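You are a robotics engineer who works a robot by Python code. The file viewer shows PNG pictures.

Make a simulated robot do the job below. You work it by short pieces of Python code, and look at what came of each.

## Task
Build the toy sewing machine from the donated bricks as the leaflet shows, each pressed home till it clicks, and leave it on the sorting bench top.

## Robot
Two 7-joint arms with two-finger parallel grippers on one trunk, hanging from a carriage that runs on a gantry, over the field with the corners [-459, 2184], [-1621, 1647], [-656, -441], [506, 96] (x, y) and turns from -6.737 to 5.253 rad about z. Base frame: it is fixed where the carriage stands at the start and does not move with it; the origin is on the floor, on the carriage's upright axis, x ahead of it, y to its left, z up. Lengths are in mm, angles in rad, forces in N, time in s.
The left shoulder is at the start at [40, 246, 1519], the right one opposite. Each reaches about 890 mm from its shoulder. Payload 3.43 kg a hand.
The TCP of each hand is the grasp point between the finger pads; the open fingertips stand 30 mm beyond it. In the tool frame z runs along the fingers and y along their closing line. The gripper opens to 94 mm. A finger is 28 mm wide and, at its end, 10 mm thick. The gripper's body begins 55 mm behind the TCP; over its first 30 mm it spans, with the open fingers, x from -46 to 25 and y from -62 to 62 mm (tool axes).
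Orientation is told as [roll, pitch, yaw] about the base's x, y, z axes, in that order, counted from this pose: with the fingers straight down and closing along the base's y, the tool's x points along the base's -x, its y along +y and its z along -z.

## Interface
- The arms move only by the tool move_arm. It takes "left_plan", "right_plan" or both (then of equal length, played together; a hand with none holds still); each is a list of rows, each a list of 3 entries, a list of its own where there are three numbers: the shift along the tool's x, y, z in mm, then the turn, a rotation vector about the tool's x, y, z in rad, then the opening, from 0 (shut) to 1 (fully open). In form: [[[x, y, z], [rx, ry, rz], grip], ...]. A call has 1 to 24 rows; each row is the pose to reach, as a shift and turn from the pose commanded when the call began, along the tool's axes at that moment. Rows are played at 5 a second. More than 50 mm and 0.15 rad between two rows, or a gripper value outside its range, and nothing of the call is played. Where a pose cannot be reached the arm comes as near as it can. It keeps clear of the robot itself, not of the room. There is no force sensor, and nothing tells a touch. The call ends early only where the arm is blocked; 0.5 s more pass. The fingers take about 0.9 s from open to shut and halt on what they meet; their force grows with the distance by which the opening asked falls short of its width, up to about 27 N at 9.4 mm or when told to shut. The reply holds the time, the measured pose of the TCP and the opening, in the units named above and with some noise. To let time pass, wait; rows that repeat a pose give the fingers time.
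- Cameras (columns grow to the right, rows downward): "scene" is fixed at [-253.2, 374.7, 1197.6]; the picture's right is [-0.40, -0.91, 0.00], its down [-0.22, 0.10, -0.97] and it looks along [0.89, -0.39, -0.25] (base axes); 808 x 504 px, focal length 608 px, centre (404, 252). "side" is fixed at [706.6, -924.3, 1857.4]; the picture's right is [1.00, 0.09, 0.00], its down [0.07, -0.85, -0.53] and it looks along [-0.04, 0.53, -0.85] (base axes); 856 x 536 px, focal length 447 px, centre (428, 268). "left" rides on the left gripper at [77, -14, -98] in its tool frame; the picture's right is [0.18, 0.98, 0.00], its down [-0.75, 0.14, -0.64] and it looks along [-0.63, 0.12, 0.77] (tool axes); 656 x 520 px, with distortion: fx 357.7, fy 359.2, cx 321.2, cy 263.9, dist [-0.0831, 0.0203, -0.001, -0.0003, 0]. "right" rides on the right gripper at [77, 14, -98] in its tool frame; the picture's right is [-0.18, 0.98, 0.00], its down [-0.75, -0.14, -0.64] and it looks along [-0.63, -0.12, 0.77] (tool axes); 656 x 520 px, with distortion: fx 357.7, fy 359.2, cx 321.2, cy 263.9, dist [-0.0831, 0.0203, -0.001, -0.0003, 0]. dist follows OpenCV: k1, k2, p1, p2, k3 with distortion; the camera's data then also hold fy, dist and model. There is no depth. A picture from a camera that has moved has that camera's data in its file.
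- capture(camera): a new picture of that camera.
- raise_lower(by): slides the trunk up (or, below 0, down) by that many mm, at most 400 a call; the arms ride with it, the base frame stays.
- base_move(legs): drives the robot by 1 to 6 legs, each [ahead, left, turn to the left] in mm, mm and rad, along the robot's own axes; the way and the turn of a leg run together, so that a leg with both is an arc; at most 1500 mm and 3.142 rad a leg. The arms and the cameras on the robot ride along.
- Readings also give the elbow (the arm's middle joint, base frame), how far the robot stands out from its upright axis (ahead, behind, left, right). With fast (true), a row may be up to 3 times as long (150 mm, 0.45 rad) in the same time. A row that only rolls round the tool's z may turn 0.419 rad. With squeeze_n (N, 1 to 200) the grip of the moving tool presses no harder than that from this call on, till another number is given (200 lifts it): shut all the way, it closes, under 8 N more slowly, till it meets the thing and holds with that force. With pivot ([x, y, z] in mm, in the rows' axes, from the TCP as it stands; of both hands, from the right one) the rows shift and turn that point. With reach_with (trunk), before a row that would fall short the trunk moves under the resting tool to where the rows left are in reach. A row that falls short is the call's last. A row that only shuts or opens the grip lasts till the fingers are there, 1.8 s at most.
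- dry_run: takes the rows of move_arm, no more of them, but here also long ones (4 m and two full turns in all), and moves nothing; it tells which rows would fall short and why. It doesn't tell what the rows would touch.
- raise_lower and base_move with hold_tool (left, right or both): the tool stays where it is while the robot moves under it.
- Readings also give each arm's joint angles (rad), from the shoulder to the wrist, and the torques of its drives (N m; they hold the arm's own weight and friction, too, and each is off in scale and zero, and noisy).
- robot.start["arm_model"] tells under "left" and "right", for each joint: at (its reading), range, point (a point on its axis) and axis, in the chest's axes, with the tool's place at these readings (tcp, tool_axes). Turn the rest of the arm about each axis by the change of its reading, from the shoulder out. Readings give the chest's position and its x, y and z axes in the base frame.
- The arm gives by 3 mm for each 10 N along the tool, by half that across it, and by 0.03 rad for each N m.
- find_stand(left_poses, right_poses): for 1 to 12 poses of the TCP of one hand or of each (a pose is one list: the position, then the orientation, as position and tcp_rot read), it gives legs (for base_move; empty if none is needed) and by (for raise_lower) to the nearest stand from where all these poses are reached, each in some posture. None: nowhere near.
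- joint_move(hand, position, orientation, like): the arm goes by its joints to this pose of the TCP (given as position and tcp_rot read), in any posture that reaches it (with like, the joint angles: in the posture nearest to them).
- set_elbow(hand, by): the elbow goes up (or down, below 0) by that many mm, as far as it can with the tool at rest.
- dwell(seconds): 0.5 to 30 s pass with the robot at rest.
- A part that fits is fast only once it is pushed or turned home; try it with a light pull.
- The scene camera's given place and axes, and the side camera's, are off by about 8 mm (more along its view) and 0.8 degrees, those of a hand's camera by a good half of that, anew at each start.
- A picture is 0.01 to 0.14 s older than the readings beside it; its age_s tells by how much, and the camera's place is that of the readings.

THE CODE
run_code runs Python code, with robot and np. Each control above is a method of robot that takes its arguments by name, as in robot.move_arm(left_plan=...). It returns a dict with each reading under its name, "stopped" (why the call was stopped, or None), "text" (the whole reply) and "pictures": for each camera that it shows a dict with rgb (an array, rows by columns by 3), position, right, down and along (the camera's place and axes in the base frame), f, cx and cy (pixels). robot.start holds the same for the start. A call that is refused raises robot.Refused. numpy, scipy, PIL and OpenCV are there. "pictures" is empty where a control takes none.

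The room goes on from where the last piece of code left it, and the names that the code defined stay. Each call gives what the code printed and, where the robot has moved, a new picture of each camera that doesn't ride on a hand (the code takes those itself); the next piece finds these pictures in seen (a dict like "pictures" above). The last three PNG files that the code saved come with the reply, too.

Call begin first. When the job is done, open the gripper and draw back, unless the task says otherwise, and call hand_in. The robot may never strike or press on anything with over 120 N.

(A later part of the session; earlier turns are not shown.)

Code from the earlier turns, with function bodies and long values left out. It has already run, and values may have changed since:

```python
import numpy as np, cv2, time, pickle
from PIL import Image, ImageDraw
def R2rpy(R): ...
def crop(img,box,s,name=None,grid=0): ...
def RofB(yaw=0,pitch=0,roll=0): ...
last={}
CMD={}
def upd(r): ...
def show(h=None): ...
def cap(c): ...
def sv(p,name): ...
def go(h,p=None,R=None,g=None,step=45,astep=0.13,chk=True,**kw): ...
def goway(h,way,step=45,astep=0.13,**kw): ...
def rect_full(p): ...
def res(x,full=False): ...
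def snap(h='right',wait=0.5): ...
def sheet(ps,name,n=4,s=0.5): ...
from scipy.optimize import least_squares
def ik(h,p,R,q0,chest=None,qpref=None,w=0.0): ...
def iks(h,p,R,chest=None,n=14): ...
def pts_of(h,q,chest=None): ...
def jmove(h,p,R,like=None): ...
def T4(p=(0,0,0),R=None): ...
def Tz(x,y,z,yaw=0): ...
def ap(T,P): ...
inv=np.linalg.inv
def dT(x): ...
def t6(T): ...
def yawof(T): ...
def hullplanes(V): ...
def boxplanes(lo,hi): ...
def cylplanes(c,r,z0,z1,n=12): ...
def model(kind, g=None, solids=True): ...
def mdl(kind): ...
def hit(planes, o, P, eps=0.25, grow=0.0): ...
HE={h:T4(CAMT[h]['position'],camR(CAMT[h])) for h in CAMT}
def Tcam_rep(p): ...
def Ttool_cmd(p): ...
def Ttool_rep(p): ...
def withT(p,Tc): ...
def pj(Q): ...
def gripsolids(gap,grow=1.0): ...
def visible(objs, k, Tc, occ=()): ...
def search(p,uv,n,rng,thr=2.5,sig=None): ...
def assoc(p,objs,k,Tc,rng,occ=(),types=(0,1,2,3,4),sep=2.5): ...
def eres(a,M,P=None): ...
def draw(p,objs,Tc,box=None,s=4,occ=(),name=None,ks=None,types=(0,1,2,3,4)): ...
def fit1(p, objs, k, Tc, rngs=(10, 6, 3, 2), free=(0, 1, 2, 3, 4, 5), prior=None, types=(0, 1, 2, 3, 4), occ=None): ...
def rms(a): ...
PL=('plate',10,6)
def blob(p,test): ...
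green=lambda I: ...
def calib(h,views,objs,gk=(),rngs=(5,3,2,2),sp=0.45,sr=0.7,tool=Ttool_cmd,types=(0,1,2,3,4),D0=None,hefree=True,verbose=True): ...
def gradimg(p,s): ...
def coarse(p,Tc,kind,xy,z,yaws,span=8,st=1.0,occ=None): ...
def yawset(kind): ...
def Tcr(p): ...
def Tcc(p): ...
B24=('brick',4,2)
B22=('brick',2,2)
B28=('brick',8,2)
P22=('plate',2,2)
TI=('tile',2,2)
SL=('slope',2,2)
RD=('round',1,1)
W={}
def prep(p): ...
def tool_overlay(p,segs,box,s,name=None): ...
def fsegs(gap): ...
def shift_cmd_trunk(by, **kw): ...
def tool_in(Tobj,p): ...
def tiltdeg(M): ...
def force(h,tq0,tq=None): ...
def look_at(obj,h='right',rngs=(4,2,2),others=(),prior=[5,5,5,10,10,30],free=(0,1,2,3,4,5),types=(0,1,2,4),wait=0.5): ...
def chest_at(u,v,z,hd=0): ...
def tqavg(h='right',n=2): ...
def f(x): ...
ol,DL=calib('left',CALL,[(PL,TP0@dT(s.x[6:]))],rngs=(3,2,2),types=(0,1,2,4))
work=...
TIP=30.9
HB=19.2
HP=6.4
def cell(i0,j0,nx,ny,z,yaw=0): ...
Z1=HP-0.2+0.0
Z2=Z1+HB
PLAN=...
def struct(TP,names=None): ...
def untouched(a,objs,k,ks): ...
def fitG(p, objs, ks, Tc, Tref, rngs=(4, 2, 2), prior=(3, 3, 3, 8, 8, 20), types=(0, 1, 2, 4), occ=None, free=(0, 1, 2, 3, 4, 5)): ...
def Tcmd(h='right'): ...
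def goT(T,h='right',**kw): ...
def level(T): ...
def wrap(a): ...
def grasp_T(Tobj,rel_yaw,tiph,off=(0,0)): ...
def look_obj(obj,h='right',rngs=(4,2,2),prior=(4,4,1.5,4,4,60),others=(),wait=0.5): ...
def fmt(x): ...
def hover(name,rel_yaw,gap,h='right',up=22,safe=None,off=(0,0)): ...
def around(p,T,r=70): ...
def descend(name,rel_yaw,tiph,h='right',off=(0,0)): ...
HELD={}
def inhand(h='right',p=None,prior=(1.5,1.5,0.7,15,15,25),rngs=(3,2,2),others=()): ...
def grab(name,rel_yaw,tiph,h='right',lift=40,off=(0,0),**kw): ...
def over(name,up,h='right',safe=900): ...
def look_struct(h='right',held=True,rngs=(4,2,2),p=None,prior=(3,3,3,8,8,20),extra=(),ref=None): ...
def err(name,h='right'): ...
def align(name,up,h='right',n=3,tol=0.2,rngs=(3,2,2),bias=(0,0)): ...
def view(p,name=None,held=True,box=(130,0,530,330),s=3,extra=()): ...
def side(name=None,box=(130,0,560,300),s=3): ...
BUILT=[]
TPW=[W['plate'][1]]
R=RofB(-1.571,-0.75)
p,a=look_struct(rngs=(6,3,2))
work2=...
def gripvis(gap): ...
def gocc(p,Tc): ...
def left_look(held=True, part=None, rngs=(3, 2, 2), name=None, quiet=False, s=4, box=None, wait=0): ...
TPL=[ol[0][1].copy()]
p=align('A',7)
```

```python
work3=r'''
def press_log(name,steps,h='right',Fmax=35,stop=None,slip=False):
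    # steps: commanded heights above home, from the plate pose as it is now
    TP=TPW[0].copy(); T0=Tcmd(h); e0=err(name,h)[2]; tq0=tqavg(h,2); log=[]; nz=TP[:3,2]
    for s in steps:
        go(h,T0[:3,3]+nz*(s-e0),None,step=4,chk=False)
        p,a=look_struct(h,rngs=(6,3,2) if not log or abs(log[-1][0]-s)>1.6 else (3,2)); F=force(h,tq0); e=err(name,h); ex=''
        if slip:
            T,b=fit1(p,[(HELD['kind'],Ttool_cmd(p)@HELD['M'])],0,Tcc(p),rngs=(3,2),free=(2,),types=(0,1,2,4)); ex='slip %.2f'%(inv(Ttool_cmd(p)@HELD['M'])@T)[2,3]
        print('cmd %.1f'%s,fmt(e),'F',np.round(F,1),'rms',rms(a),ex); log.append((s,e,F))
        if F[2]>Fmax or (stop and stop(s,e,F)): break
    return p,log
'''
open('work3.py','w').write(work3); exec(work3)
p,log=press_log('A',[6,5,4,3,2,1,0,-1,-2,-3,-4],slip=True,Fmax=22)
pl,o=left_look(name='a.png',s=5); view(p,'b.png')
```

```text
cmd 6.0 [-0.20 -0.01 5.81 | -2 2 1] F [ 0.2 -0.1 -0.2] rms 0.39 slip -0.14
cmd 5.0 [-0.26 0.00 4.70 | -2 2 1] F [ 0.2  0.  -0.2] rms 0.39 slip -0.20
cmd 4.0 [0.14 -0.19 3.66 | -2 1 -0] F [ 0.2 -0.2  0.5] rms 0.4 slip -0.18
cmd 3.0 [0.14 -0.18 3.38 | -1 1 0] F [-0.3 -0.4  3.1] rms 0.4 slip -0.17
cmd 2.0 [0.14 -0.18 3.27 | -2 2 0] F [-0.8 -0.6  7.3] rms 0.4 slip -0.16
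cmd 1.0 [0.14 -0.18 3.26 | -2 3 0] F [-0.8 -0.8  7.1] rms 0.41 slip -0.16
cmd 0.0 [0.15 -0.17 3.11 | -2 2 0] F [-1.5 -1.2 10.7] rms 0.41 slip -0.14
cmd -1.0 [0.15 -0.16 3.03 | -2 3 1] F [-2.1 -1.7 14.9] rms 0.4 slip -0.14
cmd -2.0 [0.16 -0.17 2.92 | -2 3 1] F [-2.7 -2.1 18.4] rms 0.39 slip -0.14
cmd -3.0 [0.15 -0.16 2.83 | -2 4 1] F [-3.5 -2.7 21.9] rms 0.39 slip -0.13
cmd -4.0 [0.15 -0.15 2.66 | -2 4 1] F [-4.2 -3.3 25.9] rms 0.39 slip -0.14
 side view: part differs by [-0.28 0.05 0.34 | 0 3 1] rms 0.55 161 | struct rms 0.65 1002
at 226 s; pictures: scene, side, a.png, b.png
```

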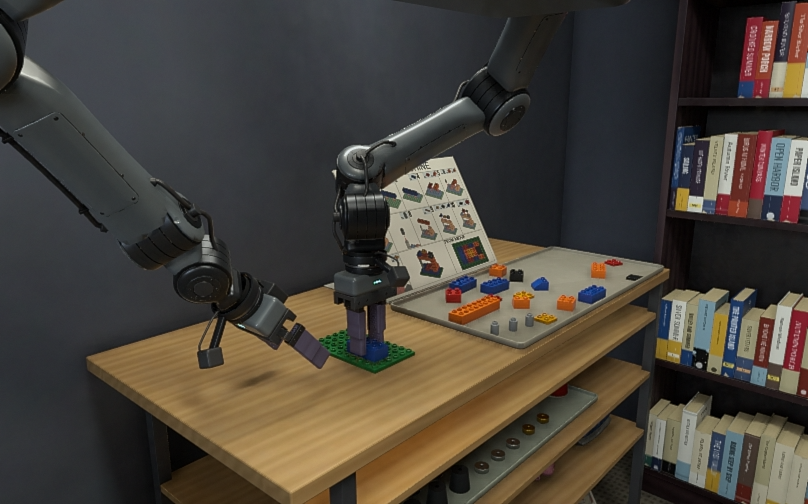

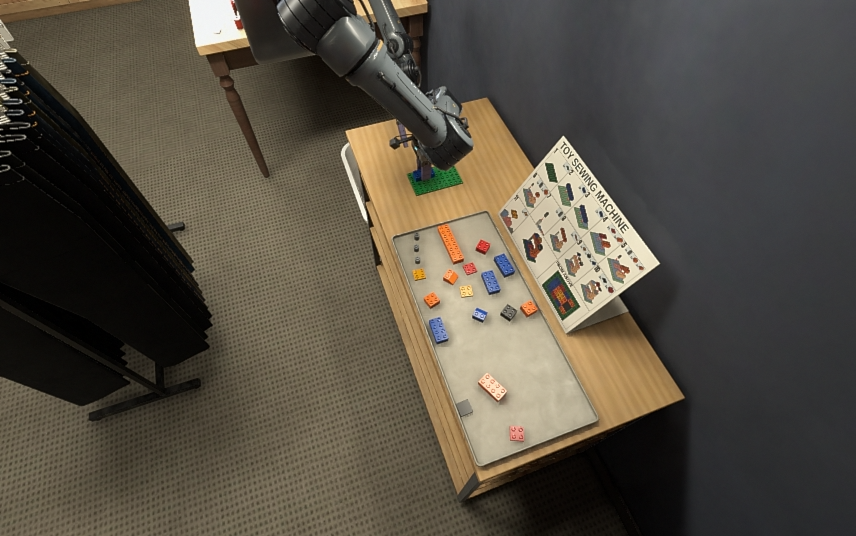

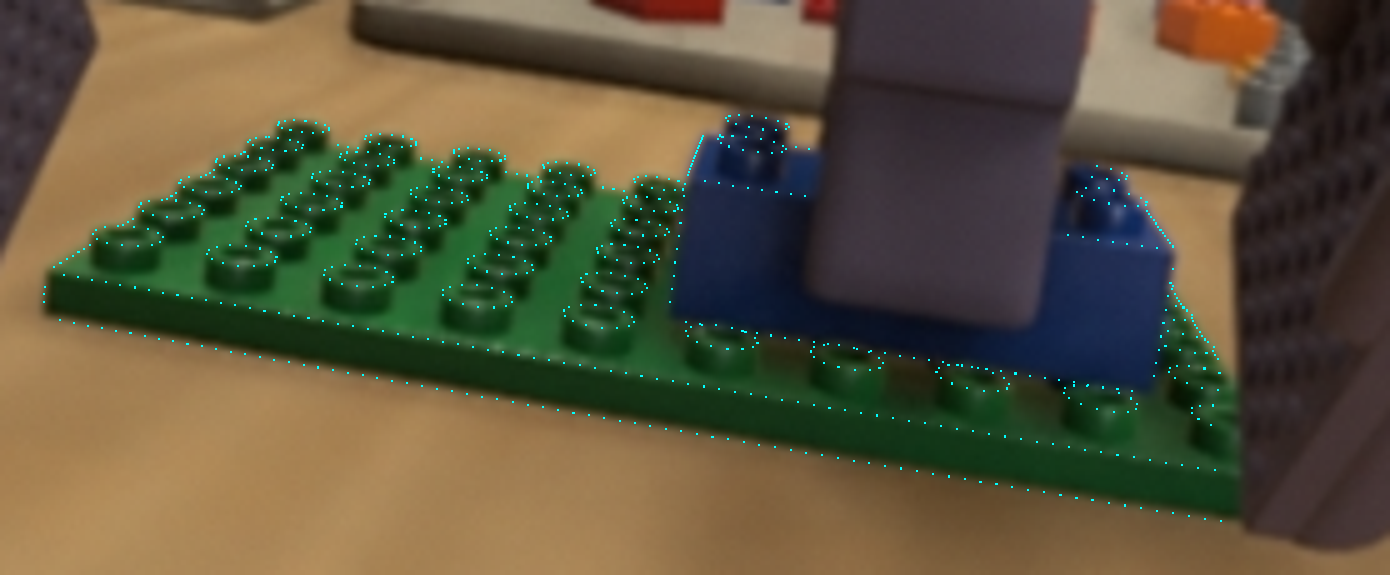

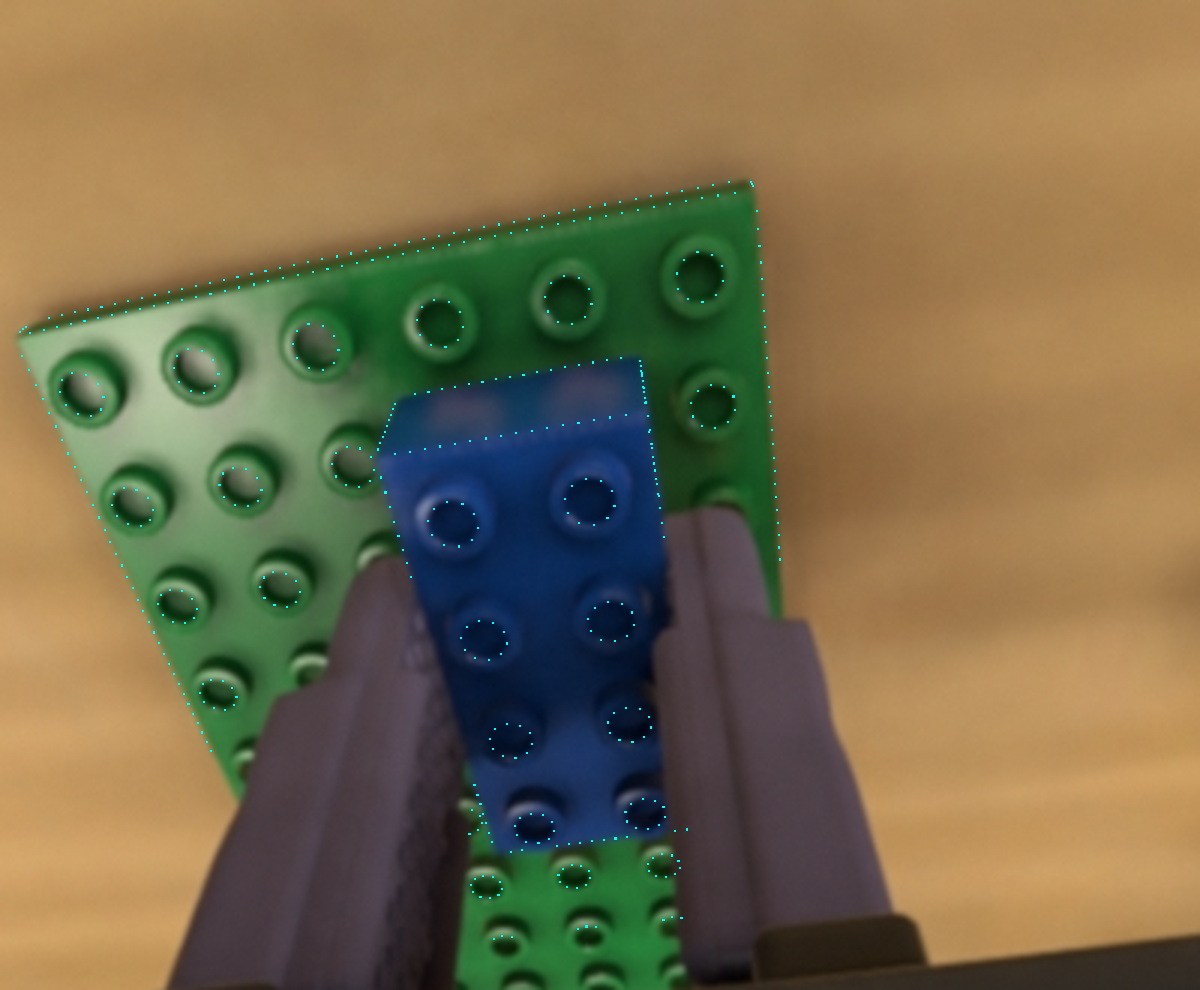

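```python
def press_more(name,n,F0,h='right',Fmax=50,slip=True,d=1.0,zstop=0.6):
    tq0=tqavg(h,2); nz=TPW[0][:3,2]
    for i in range(n):
        go(h,CMD[h][0]-nz*d,None,chk=False)
        p,a=look_struct(h,rngs=(8,4,2)); F=force(h,tq0)+F0; e=err(name,h); ex=''
        if slip:
            T,b=fit1(p,[(HELD['kind'],Ttool_cmd(p)@HELD['M'])],0,Tcc(p),rngs=(4,2),free=(2,),types=(0,1,2,4)); ex='slip %.2f'%(inv(Ttool_cmd(p)@HELD['M'])@T)[2,3]
        print(i+1,fmt(e),'F',np.round(F,1),'rms',rms(a),ex)
        if F[2]>Fmax or e[2]<zstop: break
    return p
p=press_more('A',8,log[-1][2])
pl,o=left_look(name='a.png',s=5)
```

```text
1 [0.13 -0.18 0.94 | -0 4 1] F [-4.1 -3.2 24.1] rms 0.43 slip -0.15
2 [0.13 -0.18 0.93 | -1 5 1] F [-4.6 -3.6 27.1] rms 0.41 slip -0.13
3 [0.15 -0.18 -0.09 | -1 3 1] F [-4.9 -3.5 27.1] rms 0.45 slip -0.11
 side view: part differs by [-0.17 0.02 0.53 | 1 -5 0] rms 0.61 143 | struct rms 0.65 961
at 230 s; pictures: scene, side, a.png
```

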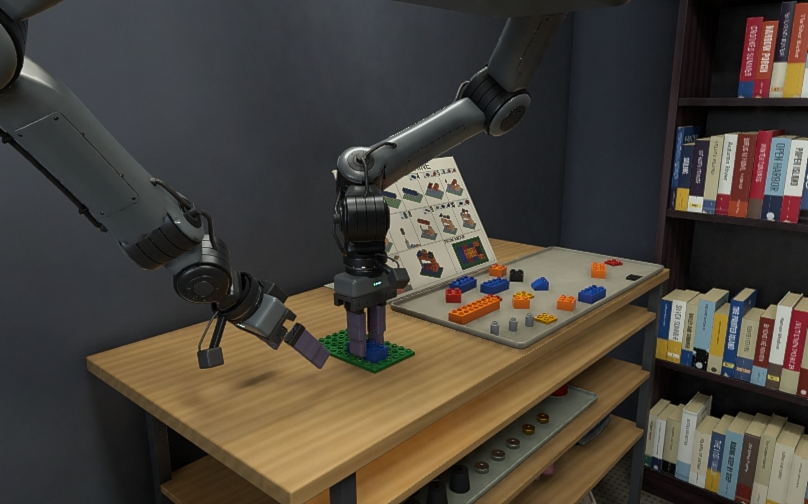

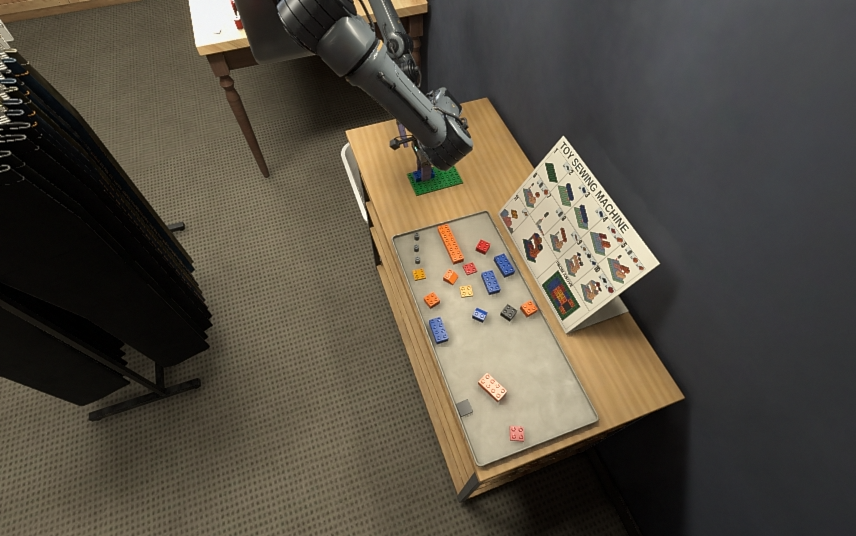

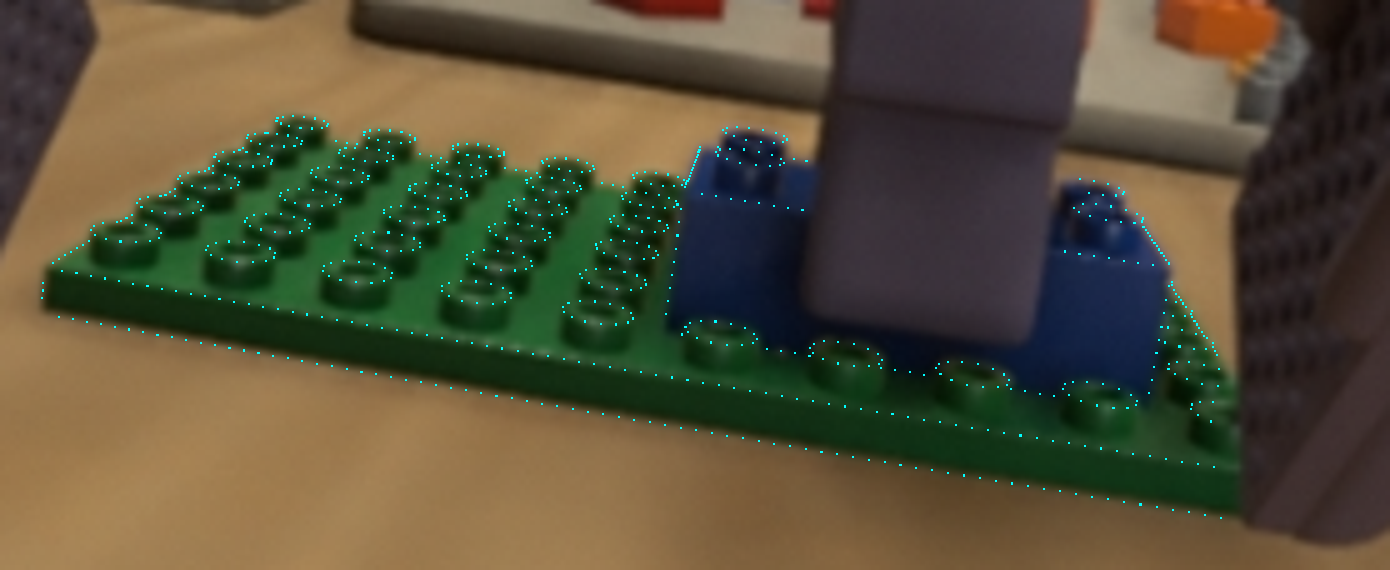

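```python
p=press_more('A',4,np.array([-4.9,-3.5,27.1]),zstop=-5,Fmax=40)
pl,o=left_look(name='a.png',s=5)
```

```text
1 [0.15 -0.17 -0.10 | -1 2 1] F [-5.2 -4.4 30.8] rms 0.41 slip -0.10
2 [0.15 -0.17 -0.12 | -2 3 1] F [-6.2 -4.9 34.4] rms 0.42 slip -0.10
3 [0.15 -0.16 -0.12 | -1 3 2] F [-5.4 -4.8 35.9] rms 0.42 slip -0.09
4 [0.15 -0.17 -0.15 | -1 4 2] F [-6.2 -5.1 39.9] rms 0.42 slip -0.09
 side view: part differs by [-0.10 -0.01 0.63 | 1 -4 -0] rms 0.6 138 | struct rms 0.64 956
at 235 s; pictures: scene, side, a.png
```

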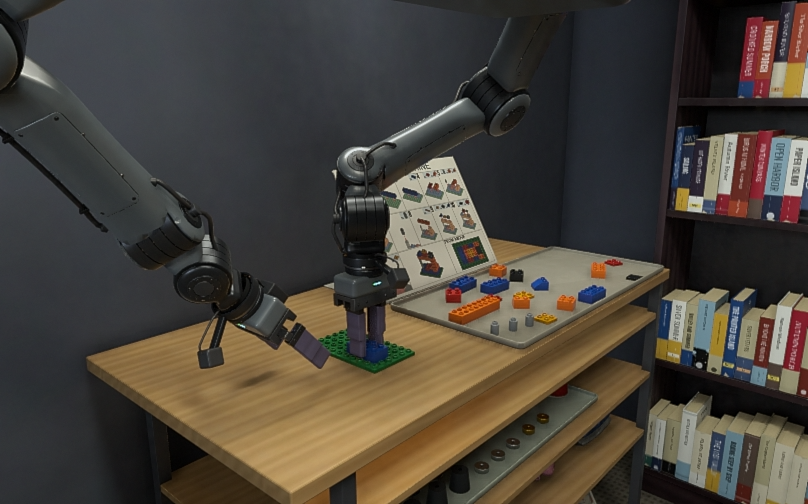

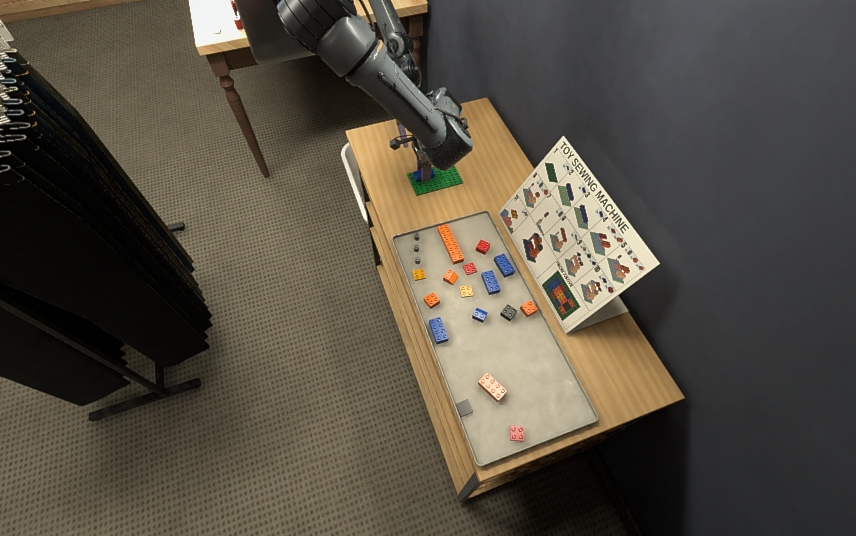

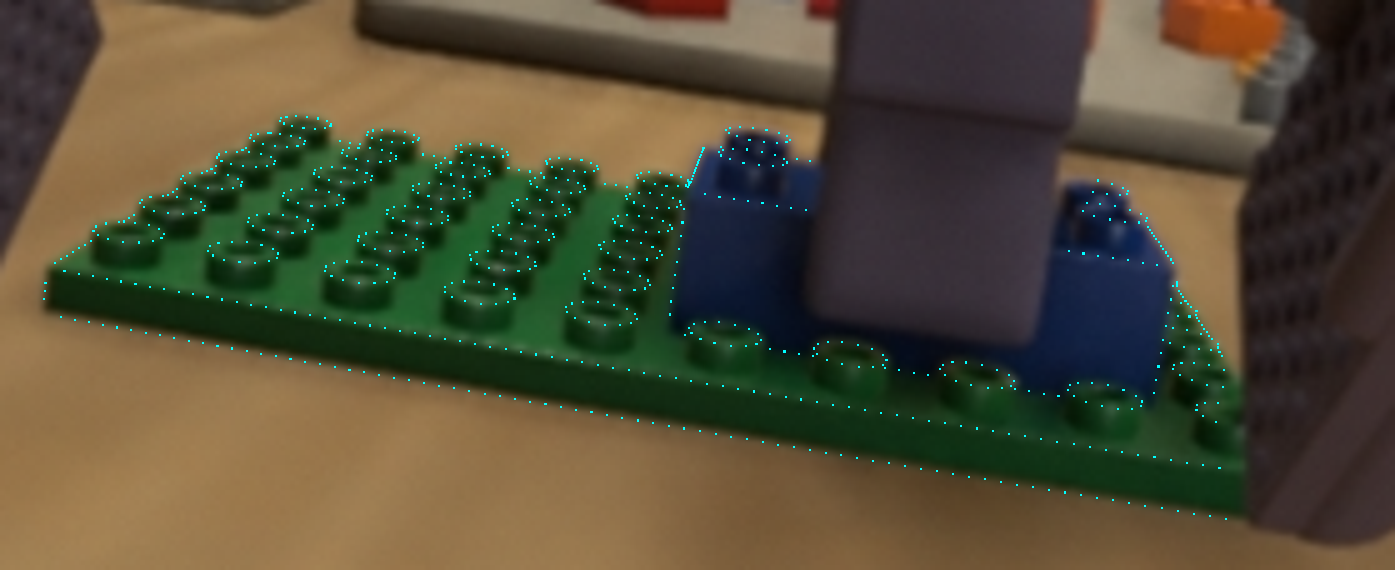

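```python
work4=r'''
def shift_keep(d,h='right',**kw):
    # move the commanded pose while the tool itself stays (loading or unloading): the structure's place in my commanded frame moves along
    go(h,CMD[h][0]+np.array(d,float),None,chk=False,**kw); TPW[0]=T4(d)@TPW[0]
def release(gap,up=30,h='right'):
    go(h,g=gap/94); upd(robot.dwell(seconds=0.7))
    go(h,CMD[h][0]+[0,0,8],step=4); go(h,CMD[h][0]+[0,0,up-8],step=20)
def verify(name,h='right',p=None,pic=None,sym=None):
    # the new part against the rest, seen from where the hand is
    kind,T=PLAN[name]; rest=[n for n in BUILT if n!=name]
    p=p or snap(h); Tc=Tcc(p); objs=struct(TPW[0],rest)+[(kind,TPW[0]@T)]
    TP,a=fitG(p,objs,list(range(len(objs)-1)),Tc,TPW[0],rngs=(5,3,2,2)); TPW[0]=TP
    objs=struct(TP,rest)+[(kind,TP@T)]
    T2,b=fitG(p,objs,[len(objs)-1],Tc,TP@T,rngs=(4,3,2,2),prior=(0.15,0.15,3,15,15,5),types=(0,1,2,3,4))
    print('verify',name,fmt(t6(inv(TP@T)@T2)),'rms',rms(b),len(b['w']),'| rest',rms(a),len(a['w']),'plate at',TP[:3,3],round(yawof(TP),3))
    if pic: draw(p,objs,Tc,box=(130,0,530,330),s=3,occ=gocc(p,Tc),name=pic,types=(0,1,2,4))
    return p
'''
open('work4.py','w').write(work4); exec(work4)
shift_keep([0,0,10.8],step=4); p,a=look_struct(); print(fmt(err('A')),TPW[0][:3,3])
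z0=TPL[0][2,3]
shift_keep([0,0,3]); p,a=look_struct(); print('pulled',fmt(err('A')),TPW[0][:3,3])
pl,o=left_look(rngs=(8,5,3,2),name='a.png',s=5); print('plate rose by',TPL[0][2,3]-z0)
shift_keep([0,0,-3]); p,a=look_struct(); print('back',fmt(err('A')),TPW[0][:3,3])
release(50); BUILT.append('A'); p=verify('A',pic='b.png')
pl,o=left_look(held=False,rngs=(8,5,3,2)); print('plate rose by',TPL[0][2,3]-z0)
```

```text
[0.14 -0.18 -0.15 | -1 4 2] [ 619.31 -210.11  780.3 ]
pulled [0.10 -0.20 -0.11 | -0 4 1] [ 619.36 -210.07  783.28]
 side view: part differs by [0.28 0.03 0.51 | 0 0 -0] rms 0.55 141 | struct rms 0.74 966
plate rose by 2.5785847027344744
back [0.15 -0.19 -0.15 | -1 3 2] [ 619.29 -210.1   780.26]
verify A [0.11 -0.06 -0.16 | 1 -0 1] rms 0.31 282 | rest 0.37 518 plate at [ 619.21 -209.64  780.86] -0.005
plate rose by 0.24295738855937543
at 242 s; pictures: scene, side, a.png, b.png
```

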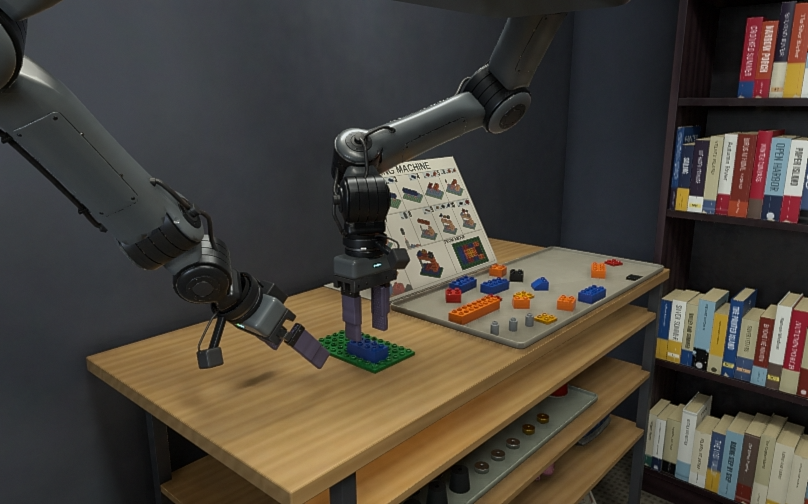

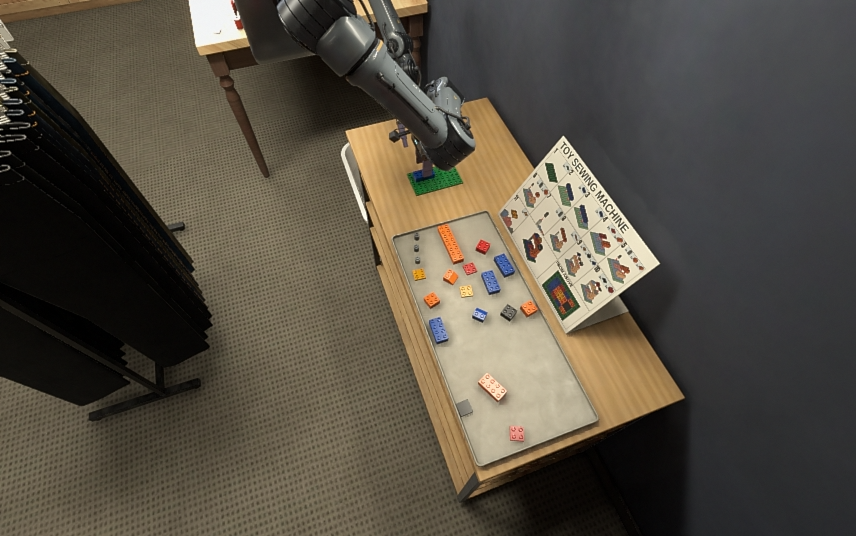

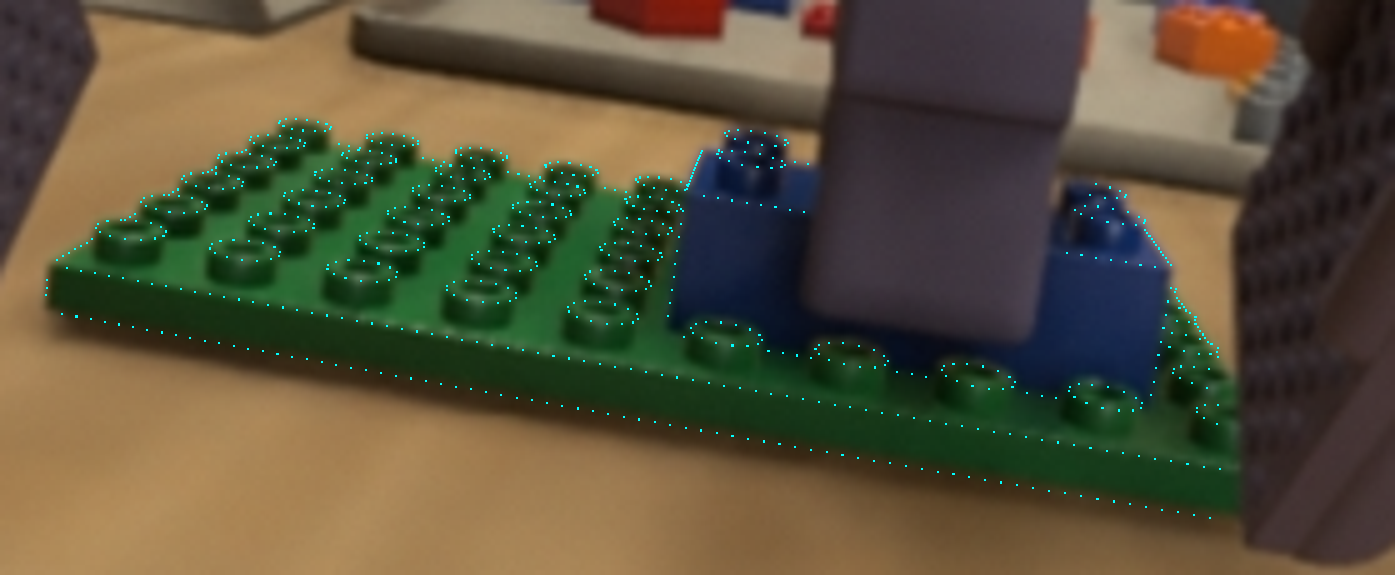

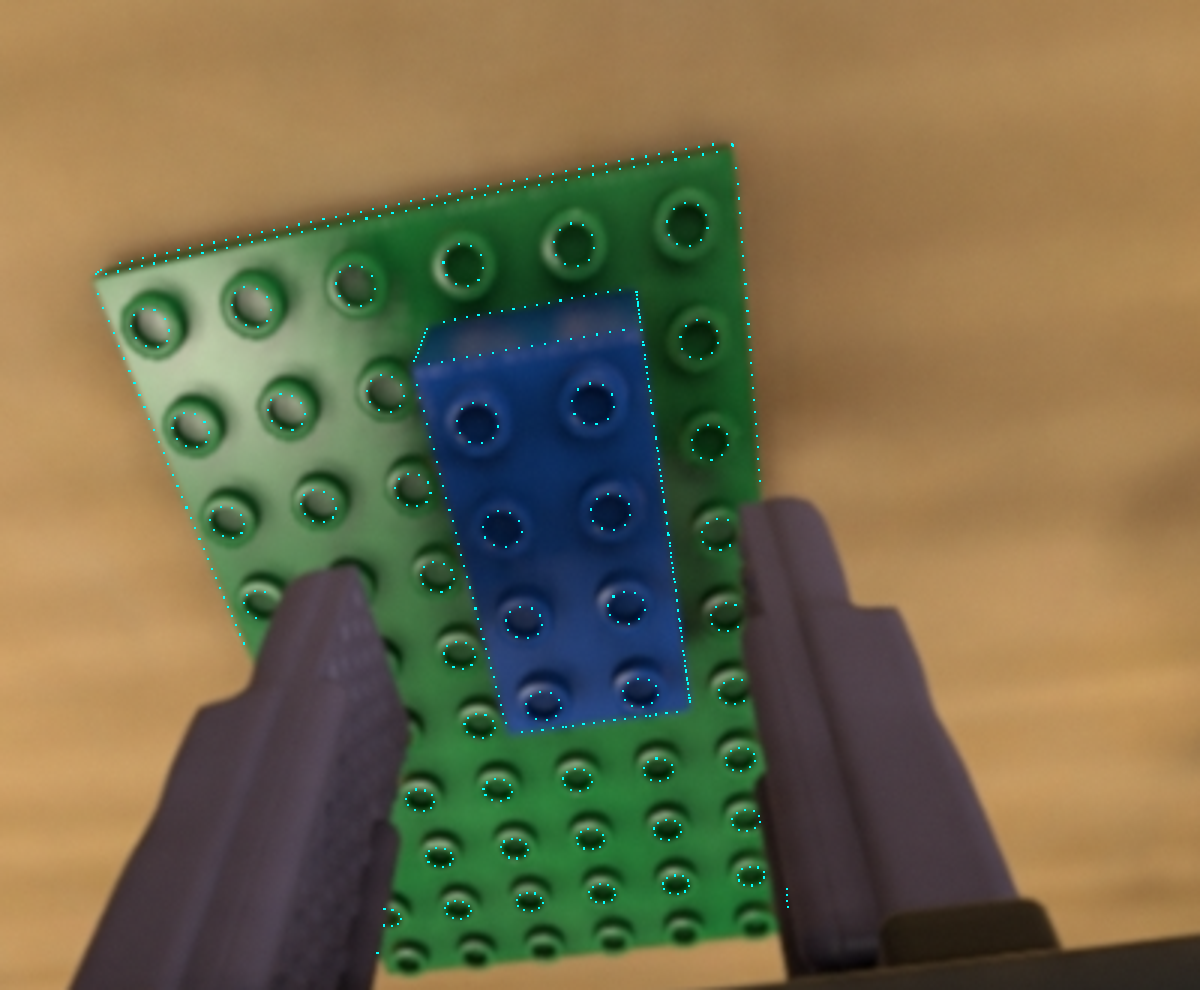

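```python
work5=r'''
def finger_pts(gap):
    P=[]
    for sg in(-1,1):
        for x in np.linspace(-14,14,8):
            for z in np.linspace(-50,TIP,28):
                for t in (0,5,10 if z>10 else 17): P.append((x,sg*(gap/2+t),z))
    return np.array(P)
def clearance(Tt,gap,objs):
    P=ap(Tt,finger_pts(gap)); out=[]
    for n,(kind,T) in objs.items():
        m=mdl(kind); Q=ap(inv(T),P); best=1e9
        for a,b,z0,z1 in [(m['a'],m['b'],0,m['h'])]+([(m['a']-3,m['b']-3,0,m['h']+4.4)] if m['studs'] else []):
            d=np.c_[np.abs(Q[:,0])-a,np.abs(Q[:,1])-b,np.abs(Q[:,2]-(z0+z1)/2)-(z1-z0)/2]
            best=min(best,(np.linalg.norm(np.maximum(d,0),axis=1)+np.minimum(d.max(1),0)).min())
        out.append((round(float(best),1),n))
    return sorted(out)[:3]
def pick_clear(name,rel_yaw,tiph,gap,off=(0,0)):
    Tt=grasp_T(level(W[name][1]),rel_yaw,tiph,off)
    return round(float(R2rpy(Tt[:3,:3])[2]),2),clearance(Tt,gap,{n:o for n,o in W.items() if n!=name and n!='plate'})
def seat(name,Fneed,Fmax,h='right',first=2.5,d=1.5,slip=True,home=0.55):
    # from a few mm above the studs: press until the part reads home and the force is Fneed
    nz=TPW[0][:3,2].copy(); e=err(name,h); tq0=tqavg(h,2); go(h,CMD[h][0]-nz*(e[2]-4.6),None,step=3,chk=False)
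    p,a=look_struct(h,rngs=(3,2)); e=err(name,h); print('  ',fmt(e),'F',np.round(force(h,tq0),1)); dd=e[2]-first; z0=TPW[0][2,3]; ok=False
    go(h,CMD[h][0]-nz*dd,None,step=3,chk=False)
    for i in range(30):
        p,a=look_struct(h,rngs=(8,4,2)); F=force(h,tq0); e=err(name,h); sl=0
        if slip:
            T,b=fit1(p,[(HELD['kind'],Ttool_cmd(p)@HELD['M'])],0,Tcc(p),rngs=(4,2),free=(2,),types=(0,1,2,4) if HELD['kind'][0]!='round' else (0,1,2,3,4)); sl=(inv(Ttool_cmd(p)@HELD['M'])@T)[2,3]
        over_=z0-TPW[0][2,3]
        print('  ',fmt(e),'F',np.round(F,1),'give %.1f slip %.2f'%(over_,sl),'rms',rms(a))
        if e[2]+sl<home and F[2]>=Fneed: ok=True; break
        if F[2]>Fmax or over_*3.3>Fmax+8 or sl>1.5: break
        go(h,CMD[h][0]-nz*d,None,chk=False)
    shift_keep([0,0,max(0,over_-0.3)],h,step=4); p,a=look_struct(h,rngs=(4,2,2)); print('  unloaded',fmt(err(name,h)),'F',np.round(force(h,tq0),1),'HOME' if ok else 'NOT HOME')
    return ok
def pull(name,h='right',by=2.5):
    z0=err(name,h)[2]; shift_keep([0,0,by],h); p,a=look_struct(h,rngs=(8,4,2)); z1=err(name,h)[2]
    go(h,CMD[h][0]-[0,0,by],None,chk=False); TPW[0]=T4((0,0,-by+(z1-z0)))@TPW[0]; p,a=look_struct(h,rngs=(4,2,2))
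    print('  light pull: part moved on its studs by %.2f'%(z1-z0),'back at',fmt(err(name,h))); return abs(z1-z0)<0.4
'''
open('work5.py','w').write(work5); exec(work5)
W.pop('blu0')
for n in W:
    if n!='plate': W[n]=(W[n][0],Tz(W[n][1][0,3],W[n][1][1,3],783.3,yawof(W[n][1])))
print(pick_clear('blu2',0,8,46),pick_clear('blu1',-np.pi/2,8,80),pick_clear('blu3',np.pi,20,40))
p=hover('blu2',0,46)
draw(p,[o for n,o in W.items() if n!='plate'],Tcc(p),box=(0,0,656,340),s=2,occ=gocc(p,Tcc(p)),name='a.png',types=(0,1,2,4)); show('right')
```

```text
(1.52, [(8.8, 'blu3'), (21.8, 'yelB'), (32.2, 'redA')]) (-0.03, [(15.7, 'or22a'), (82.2, 'yelB'), (88.0, 'bluS')]) (1.66, [(11.3, 'blu2'), (44.1, 'redB'), (48.4, 'redA')])
hover blu2 [ 627.63 -627.89  783.77] 1.506 moved [-0.55 0.73 0.47 | -1 0 -11] rms 0.35 206
right pos [ 627.62 -628.23  859.1 ] rpy [0.002, 0.004, 1.517] gap 45.5 cmd-meas [0.76 0.85 0.7 ] q [0.859, 1.216, -1.723, 1.454, -0.726, -0.145, 0.25]
at 246 s; pictures: scene, side, a.png
```

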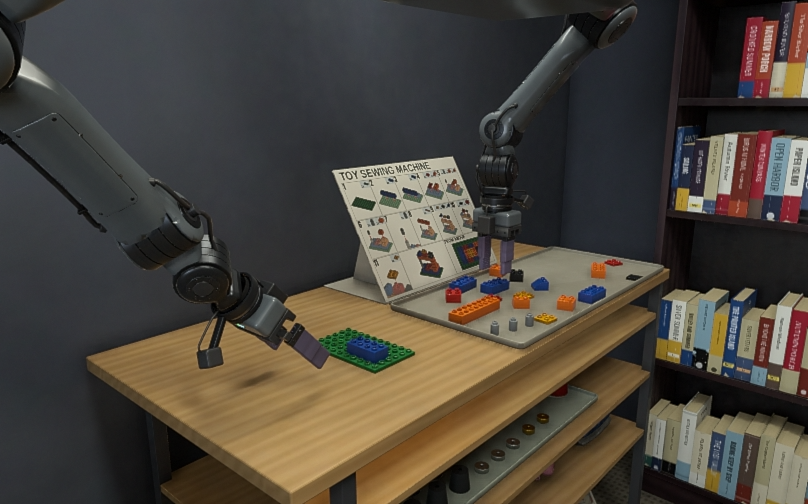

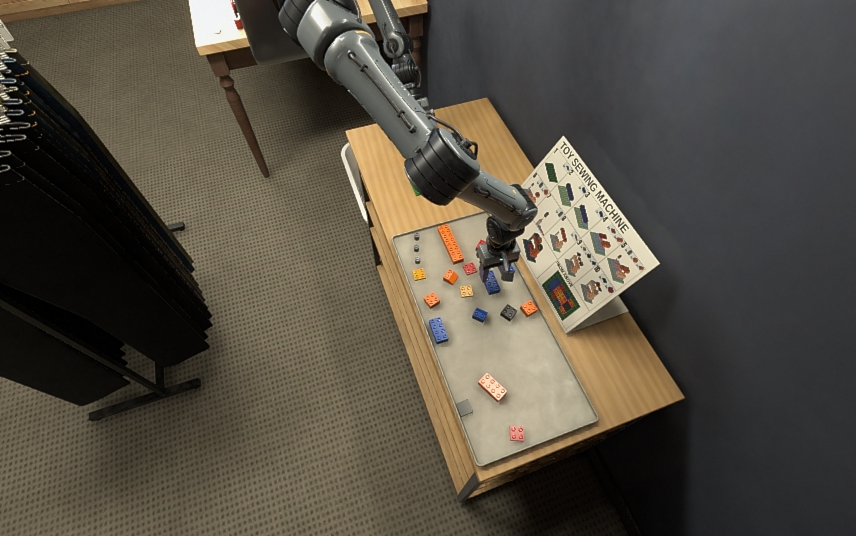

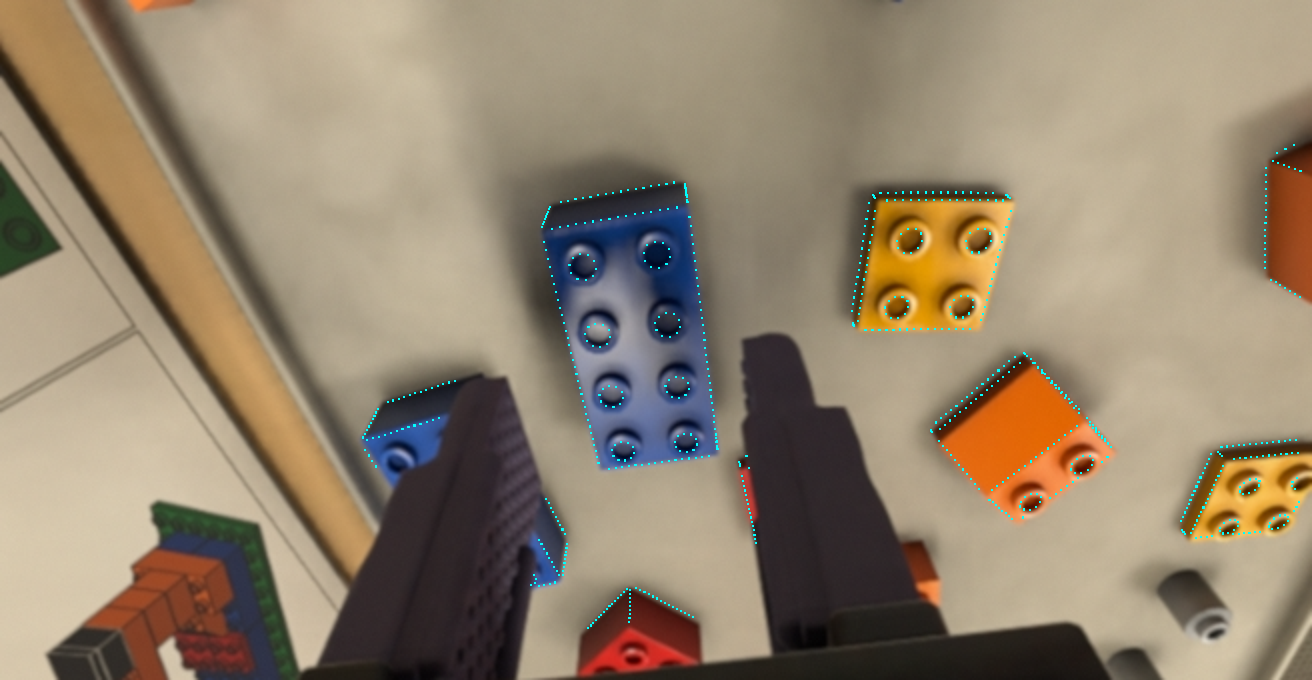

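```python
p=descend('blu2',0,8); p=grab('blu2',0,8); W.pop('blu2')
over('B',30)
p=align('B',27,rngs=(6,3,2),bias=(0.9,0))
p=align('B',8,bias=(0.6,0),n=1)
p=align('B',6.5)
pl,o=left_look(name='a.png',s=5,rngs=(4,3,2)); view(p,'b.png'); show('right')
```

```text
at grasp: tool off by [0.29 -0.51 0.19 | 0 0 -3] rms 0.36 170
in hand vs ideal [0.30 -0.13 0.12 | -6 -0 -3] rms 0.29 133 gap 30.6
 align [-0.01 0.18 29.94 | -0 3 -2] rms 0.38 372
 align [0.62 -0.62 26.92 | 1 2 -2] rms 0.36 366
 align [1.41 0.05 26.91 | 1 2 -2] rms 0.38 367
 align [0.01 0.12 26.82 | -7 -3 -1] rms 0.36 367
 align [0.07 0.10 26.84 | -6 -4 -2] rms 0.36 372
 align [0.71 0.20 9.42 | 3 -1 6] rms 0.39 365
 align [0.85 0.15 9.44 | 1 0 6] rms 0.41 372
 align [0.80 0.19 6.45 | 2 -1 -3] rms 0.39 368
 align [-0.12 0.09 6.38 | 3 -2 -2] rms 0.42 344
 side view: part differs by [-0.38 0.04 0.24 | 1 -1 -1] rms 0.67 116 | struct rms 0.6 684
right pos [ 650.63 -195.22  832.  ] rpy [0.007, 0.0, 0.001] gap 30.6 cmd-meas [-0.14  1.22 -0.59] q [0.738, 0.358, -1.525, 1.386, -1.086, -0.689, 2.4]
at 265 s; pictures: scene, side, a.png, b.png
```

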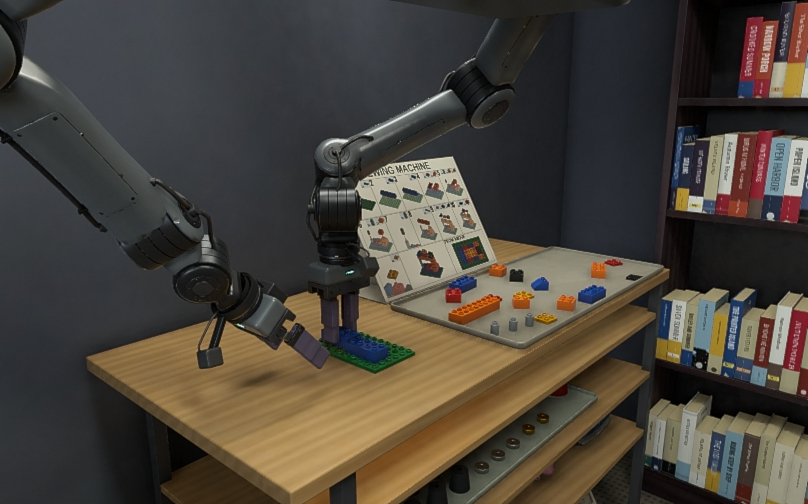

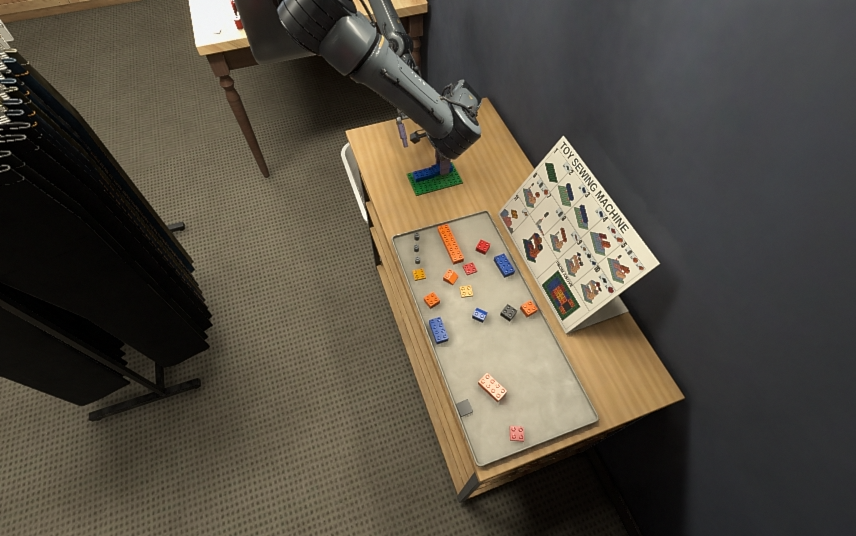

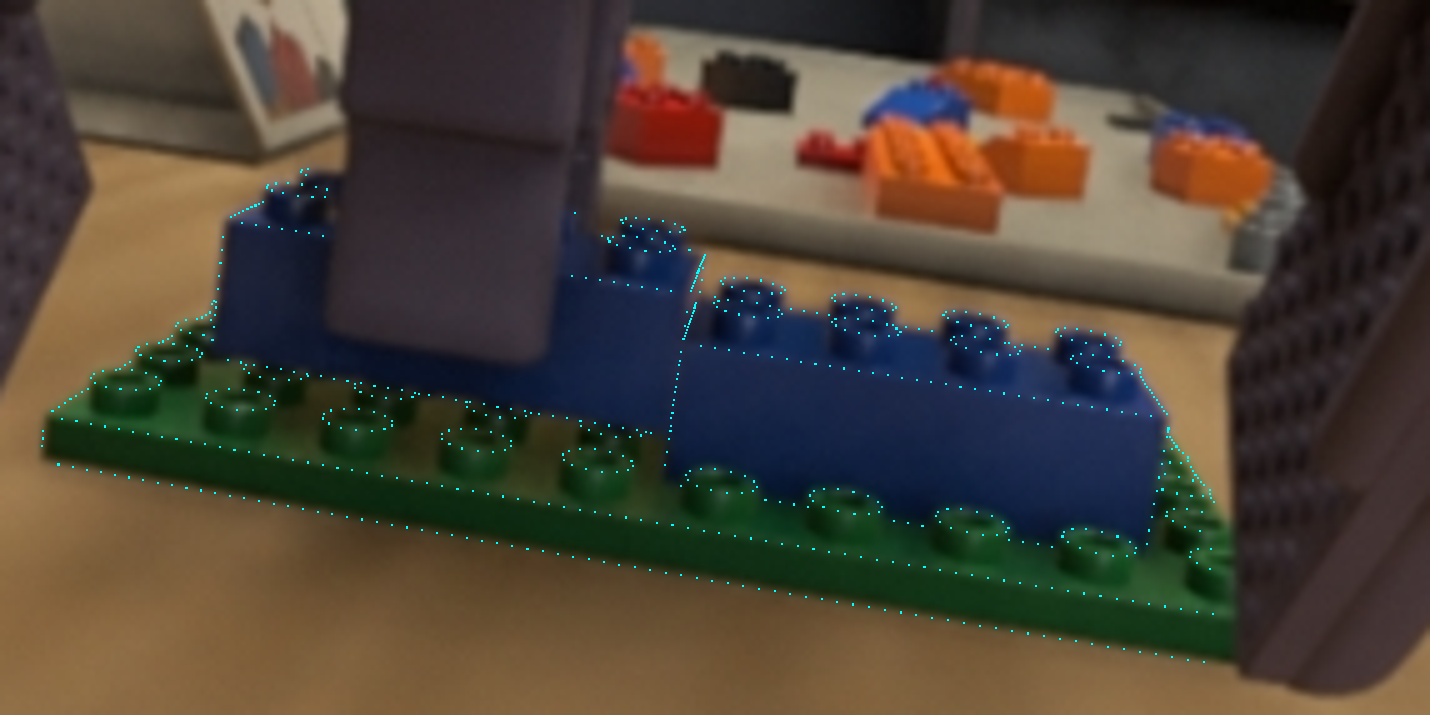

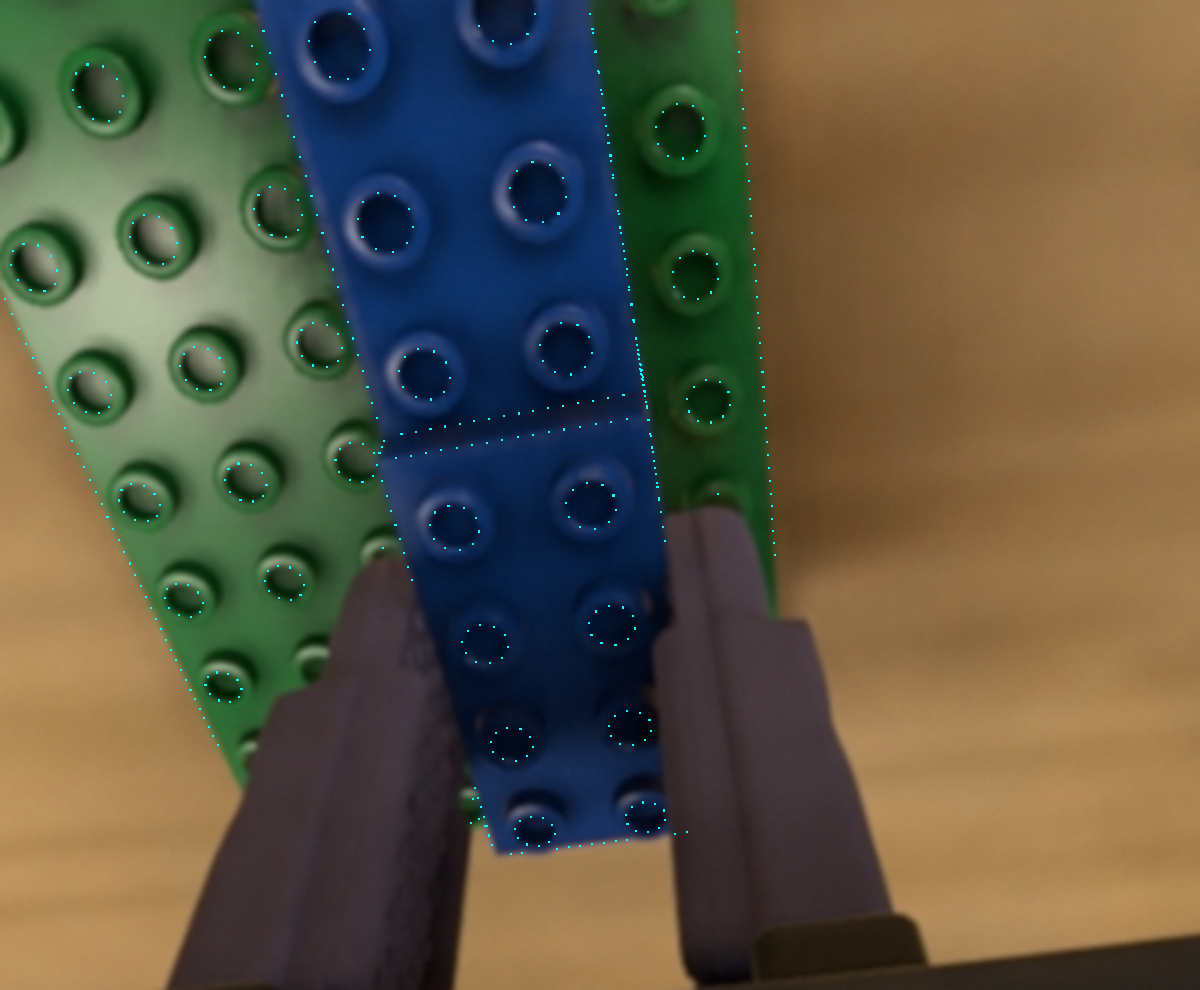

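```python
ok=seat('B',38,52)
if ok:
    pull('B'); release(50); BUILT.append('B'); p=verify('B',pic='b.png')
pl,o=left_look(held=not ok,name='a.png',s=5,rngs=(4,3,2))
```

```text
[-0.12 0.22 4.31 | 3 -1 -2] F [0.2 0.1 0.8]
   [0.17 -0.18 3.31 | 2 -0 -2] F [-0.4 -0.7  4. ] give 0.9 slip -0.20 rms 0.4
   [0.17 -0.18 3.16 | 2 0 -1] F [-1.5 -1.   7.4] give 2.2 slip -0.22 rms 0.42
   [0.17 -0.16 2.96 | 2 2 -1] F [-3.1 -1.6 14.4] give 3.6 slip -0.17 rms 0.41
   [0.19 -0.16 2.80 | 2 2 -1] F [-3.5 -2.  17.8] give 4.9 slip -0.16 rms 0.44
   [0.18 -0.15 2.69 | 2 3 -1] F [-4.4 -2.3 20.8] give 6.3 slip -0.17 rms 0.41
   [0.19 -0.15 2.60 | 3 2 -1] F [-3.8 -1.9 23.9] give 7.7 slip -0.13 rms 0.46
   [0.22 -0.14 -0.16 | 2 3 -0] F [-4.8 -1.9 22.9] give 6.5 slip -0.04 rms 0.43
   [0.22 -0.15 -0.16 | 2 2 -1] F [-4.1 -2.4 28. ] give 8.0 slip -0.05 rms 0.42
   [0.22 -0.13 -0.20 | 1 3 -0] F [-6.6 -3.1 32.3] give 9.4 slip -0.02 rms 0.42
   [0.22 -0.14 -0.25 | 1 3 -0] F [-9.5 -4.2 40.5] give 10.9 slip -0.01 rms 0.43
  unloaded [0.20 -0.12 -0.24 | 0 4 -1] F [-0.4 -0.4  1.4] HOME
  light pull: part moved on its studs by 0.04 back at [0.22 -0.14 -0.21 | 2 3 -1]
verify B [1.51 0.02 -0.12 | 2 -42 6] rms 0.59 219 | rest 0.36 433 plate at [ 618.92 -209.2   780.33] -0.0
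at 282 s; pictures: scene, side, b.png, a.png
```

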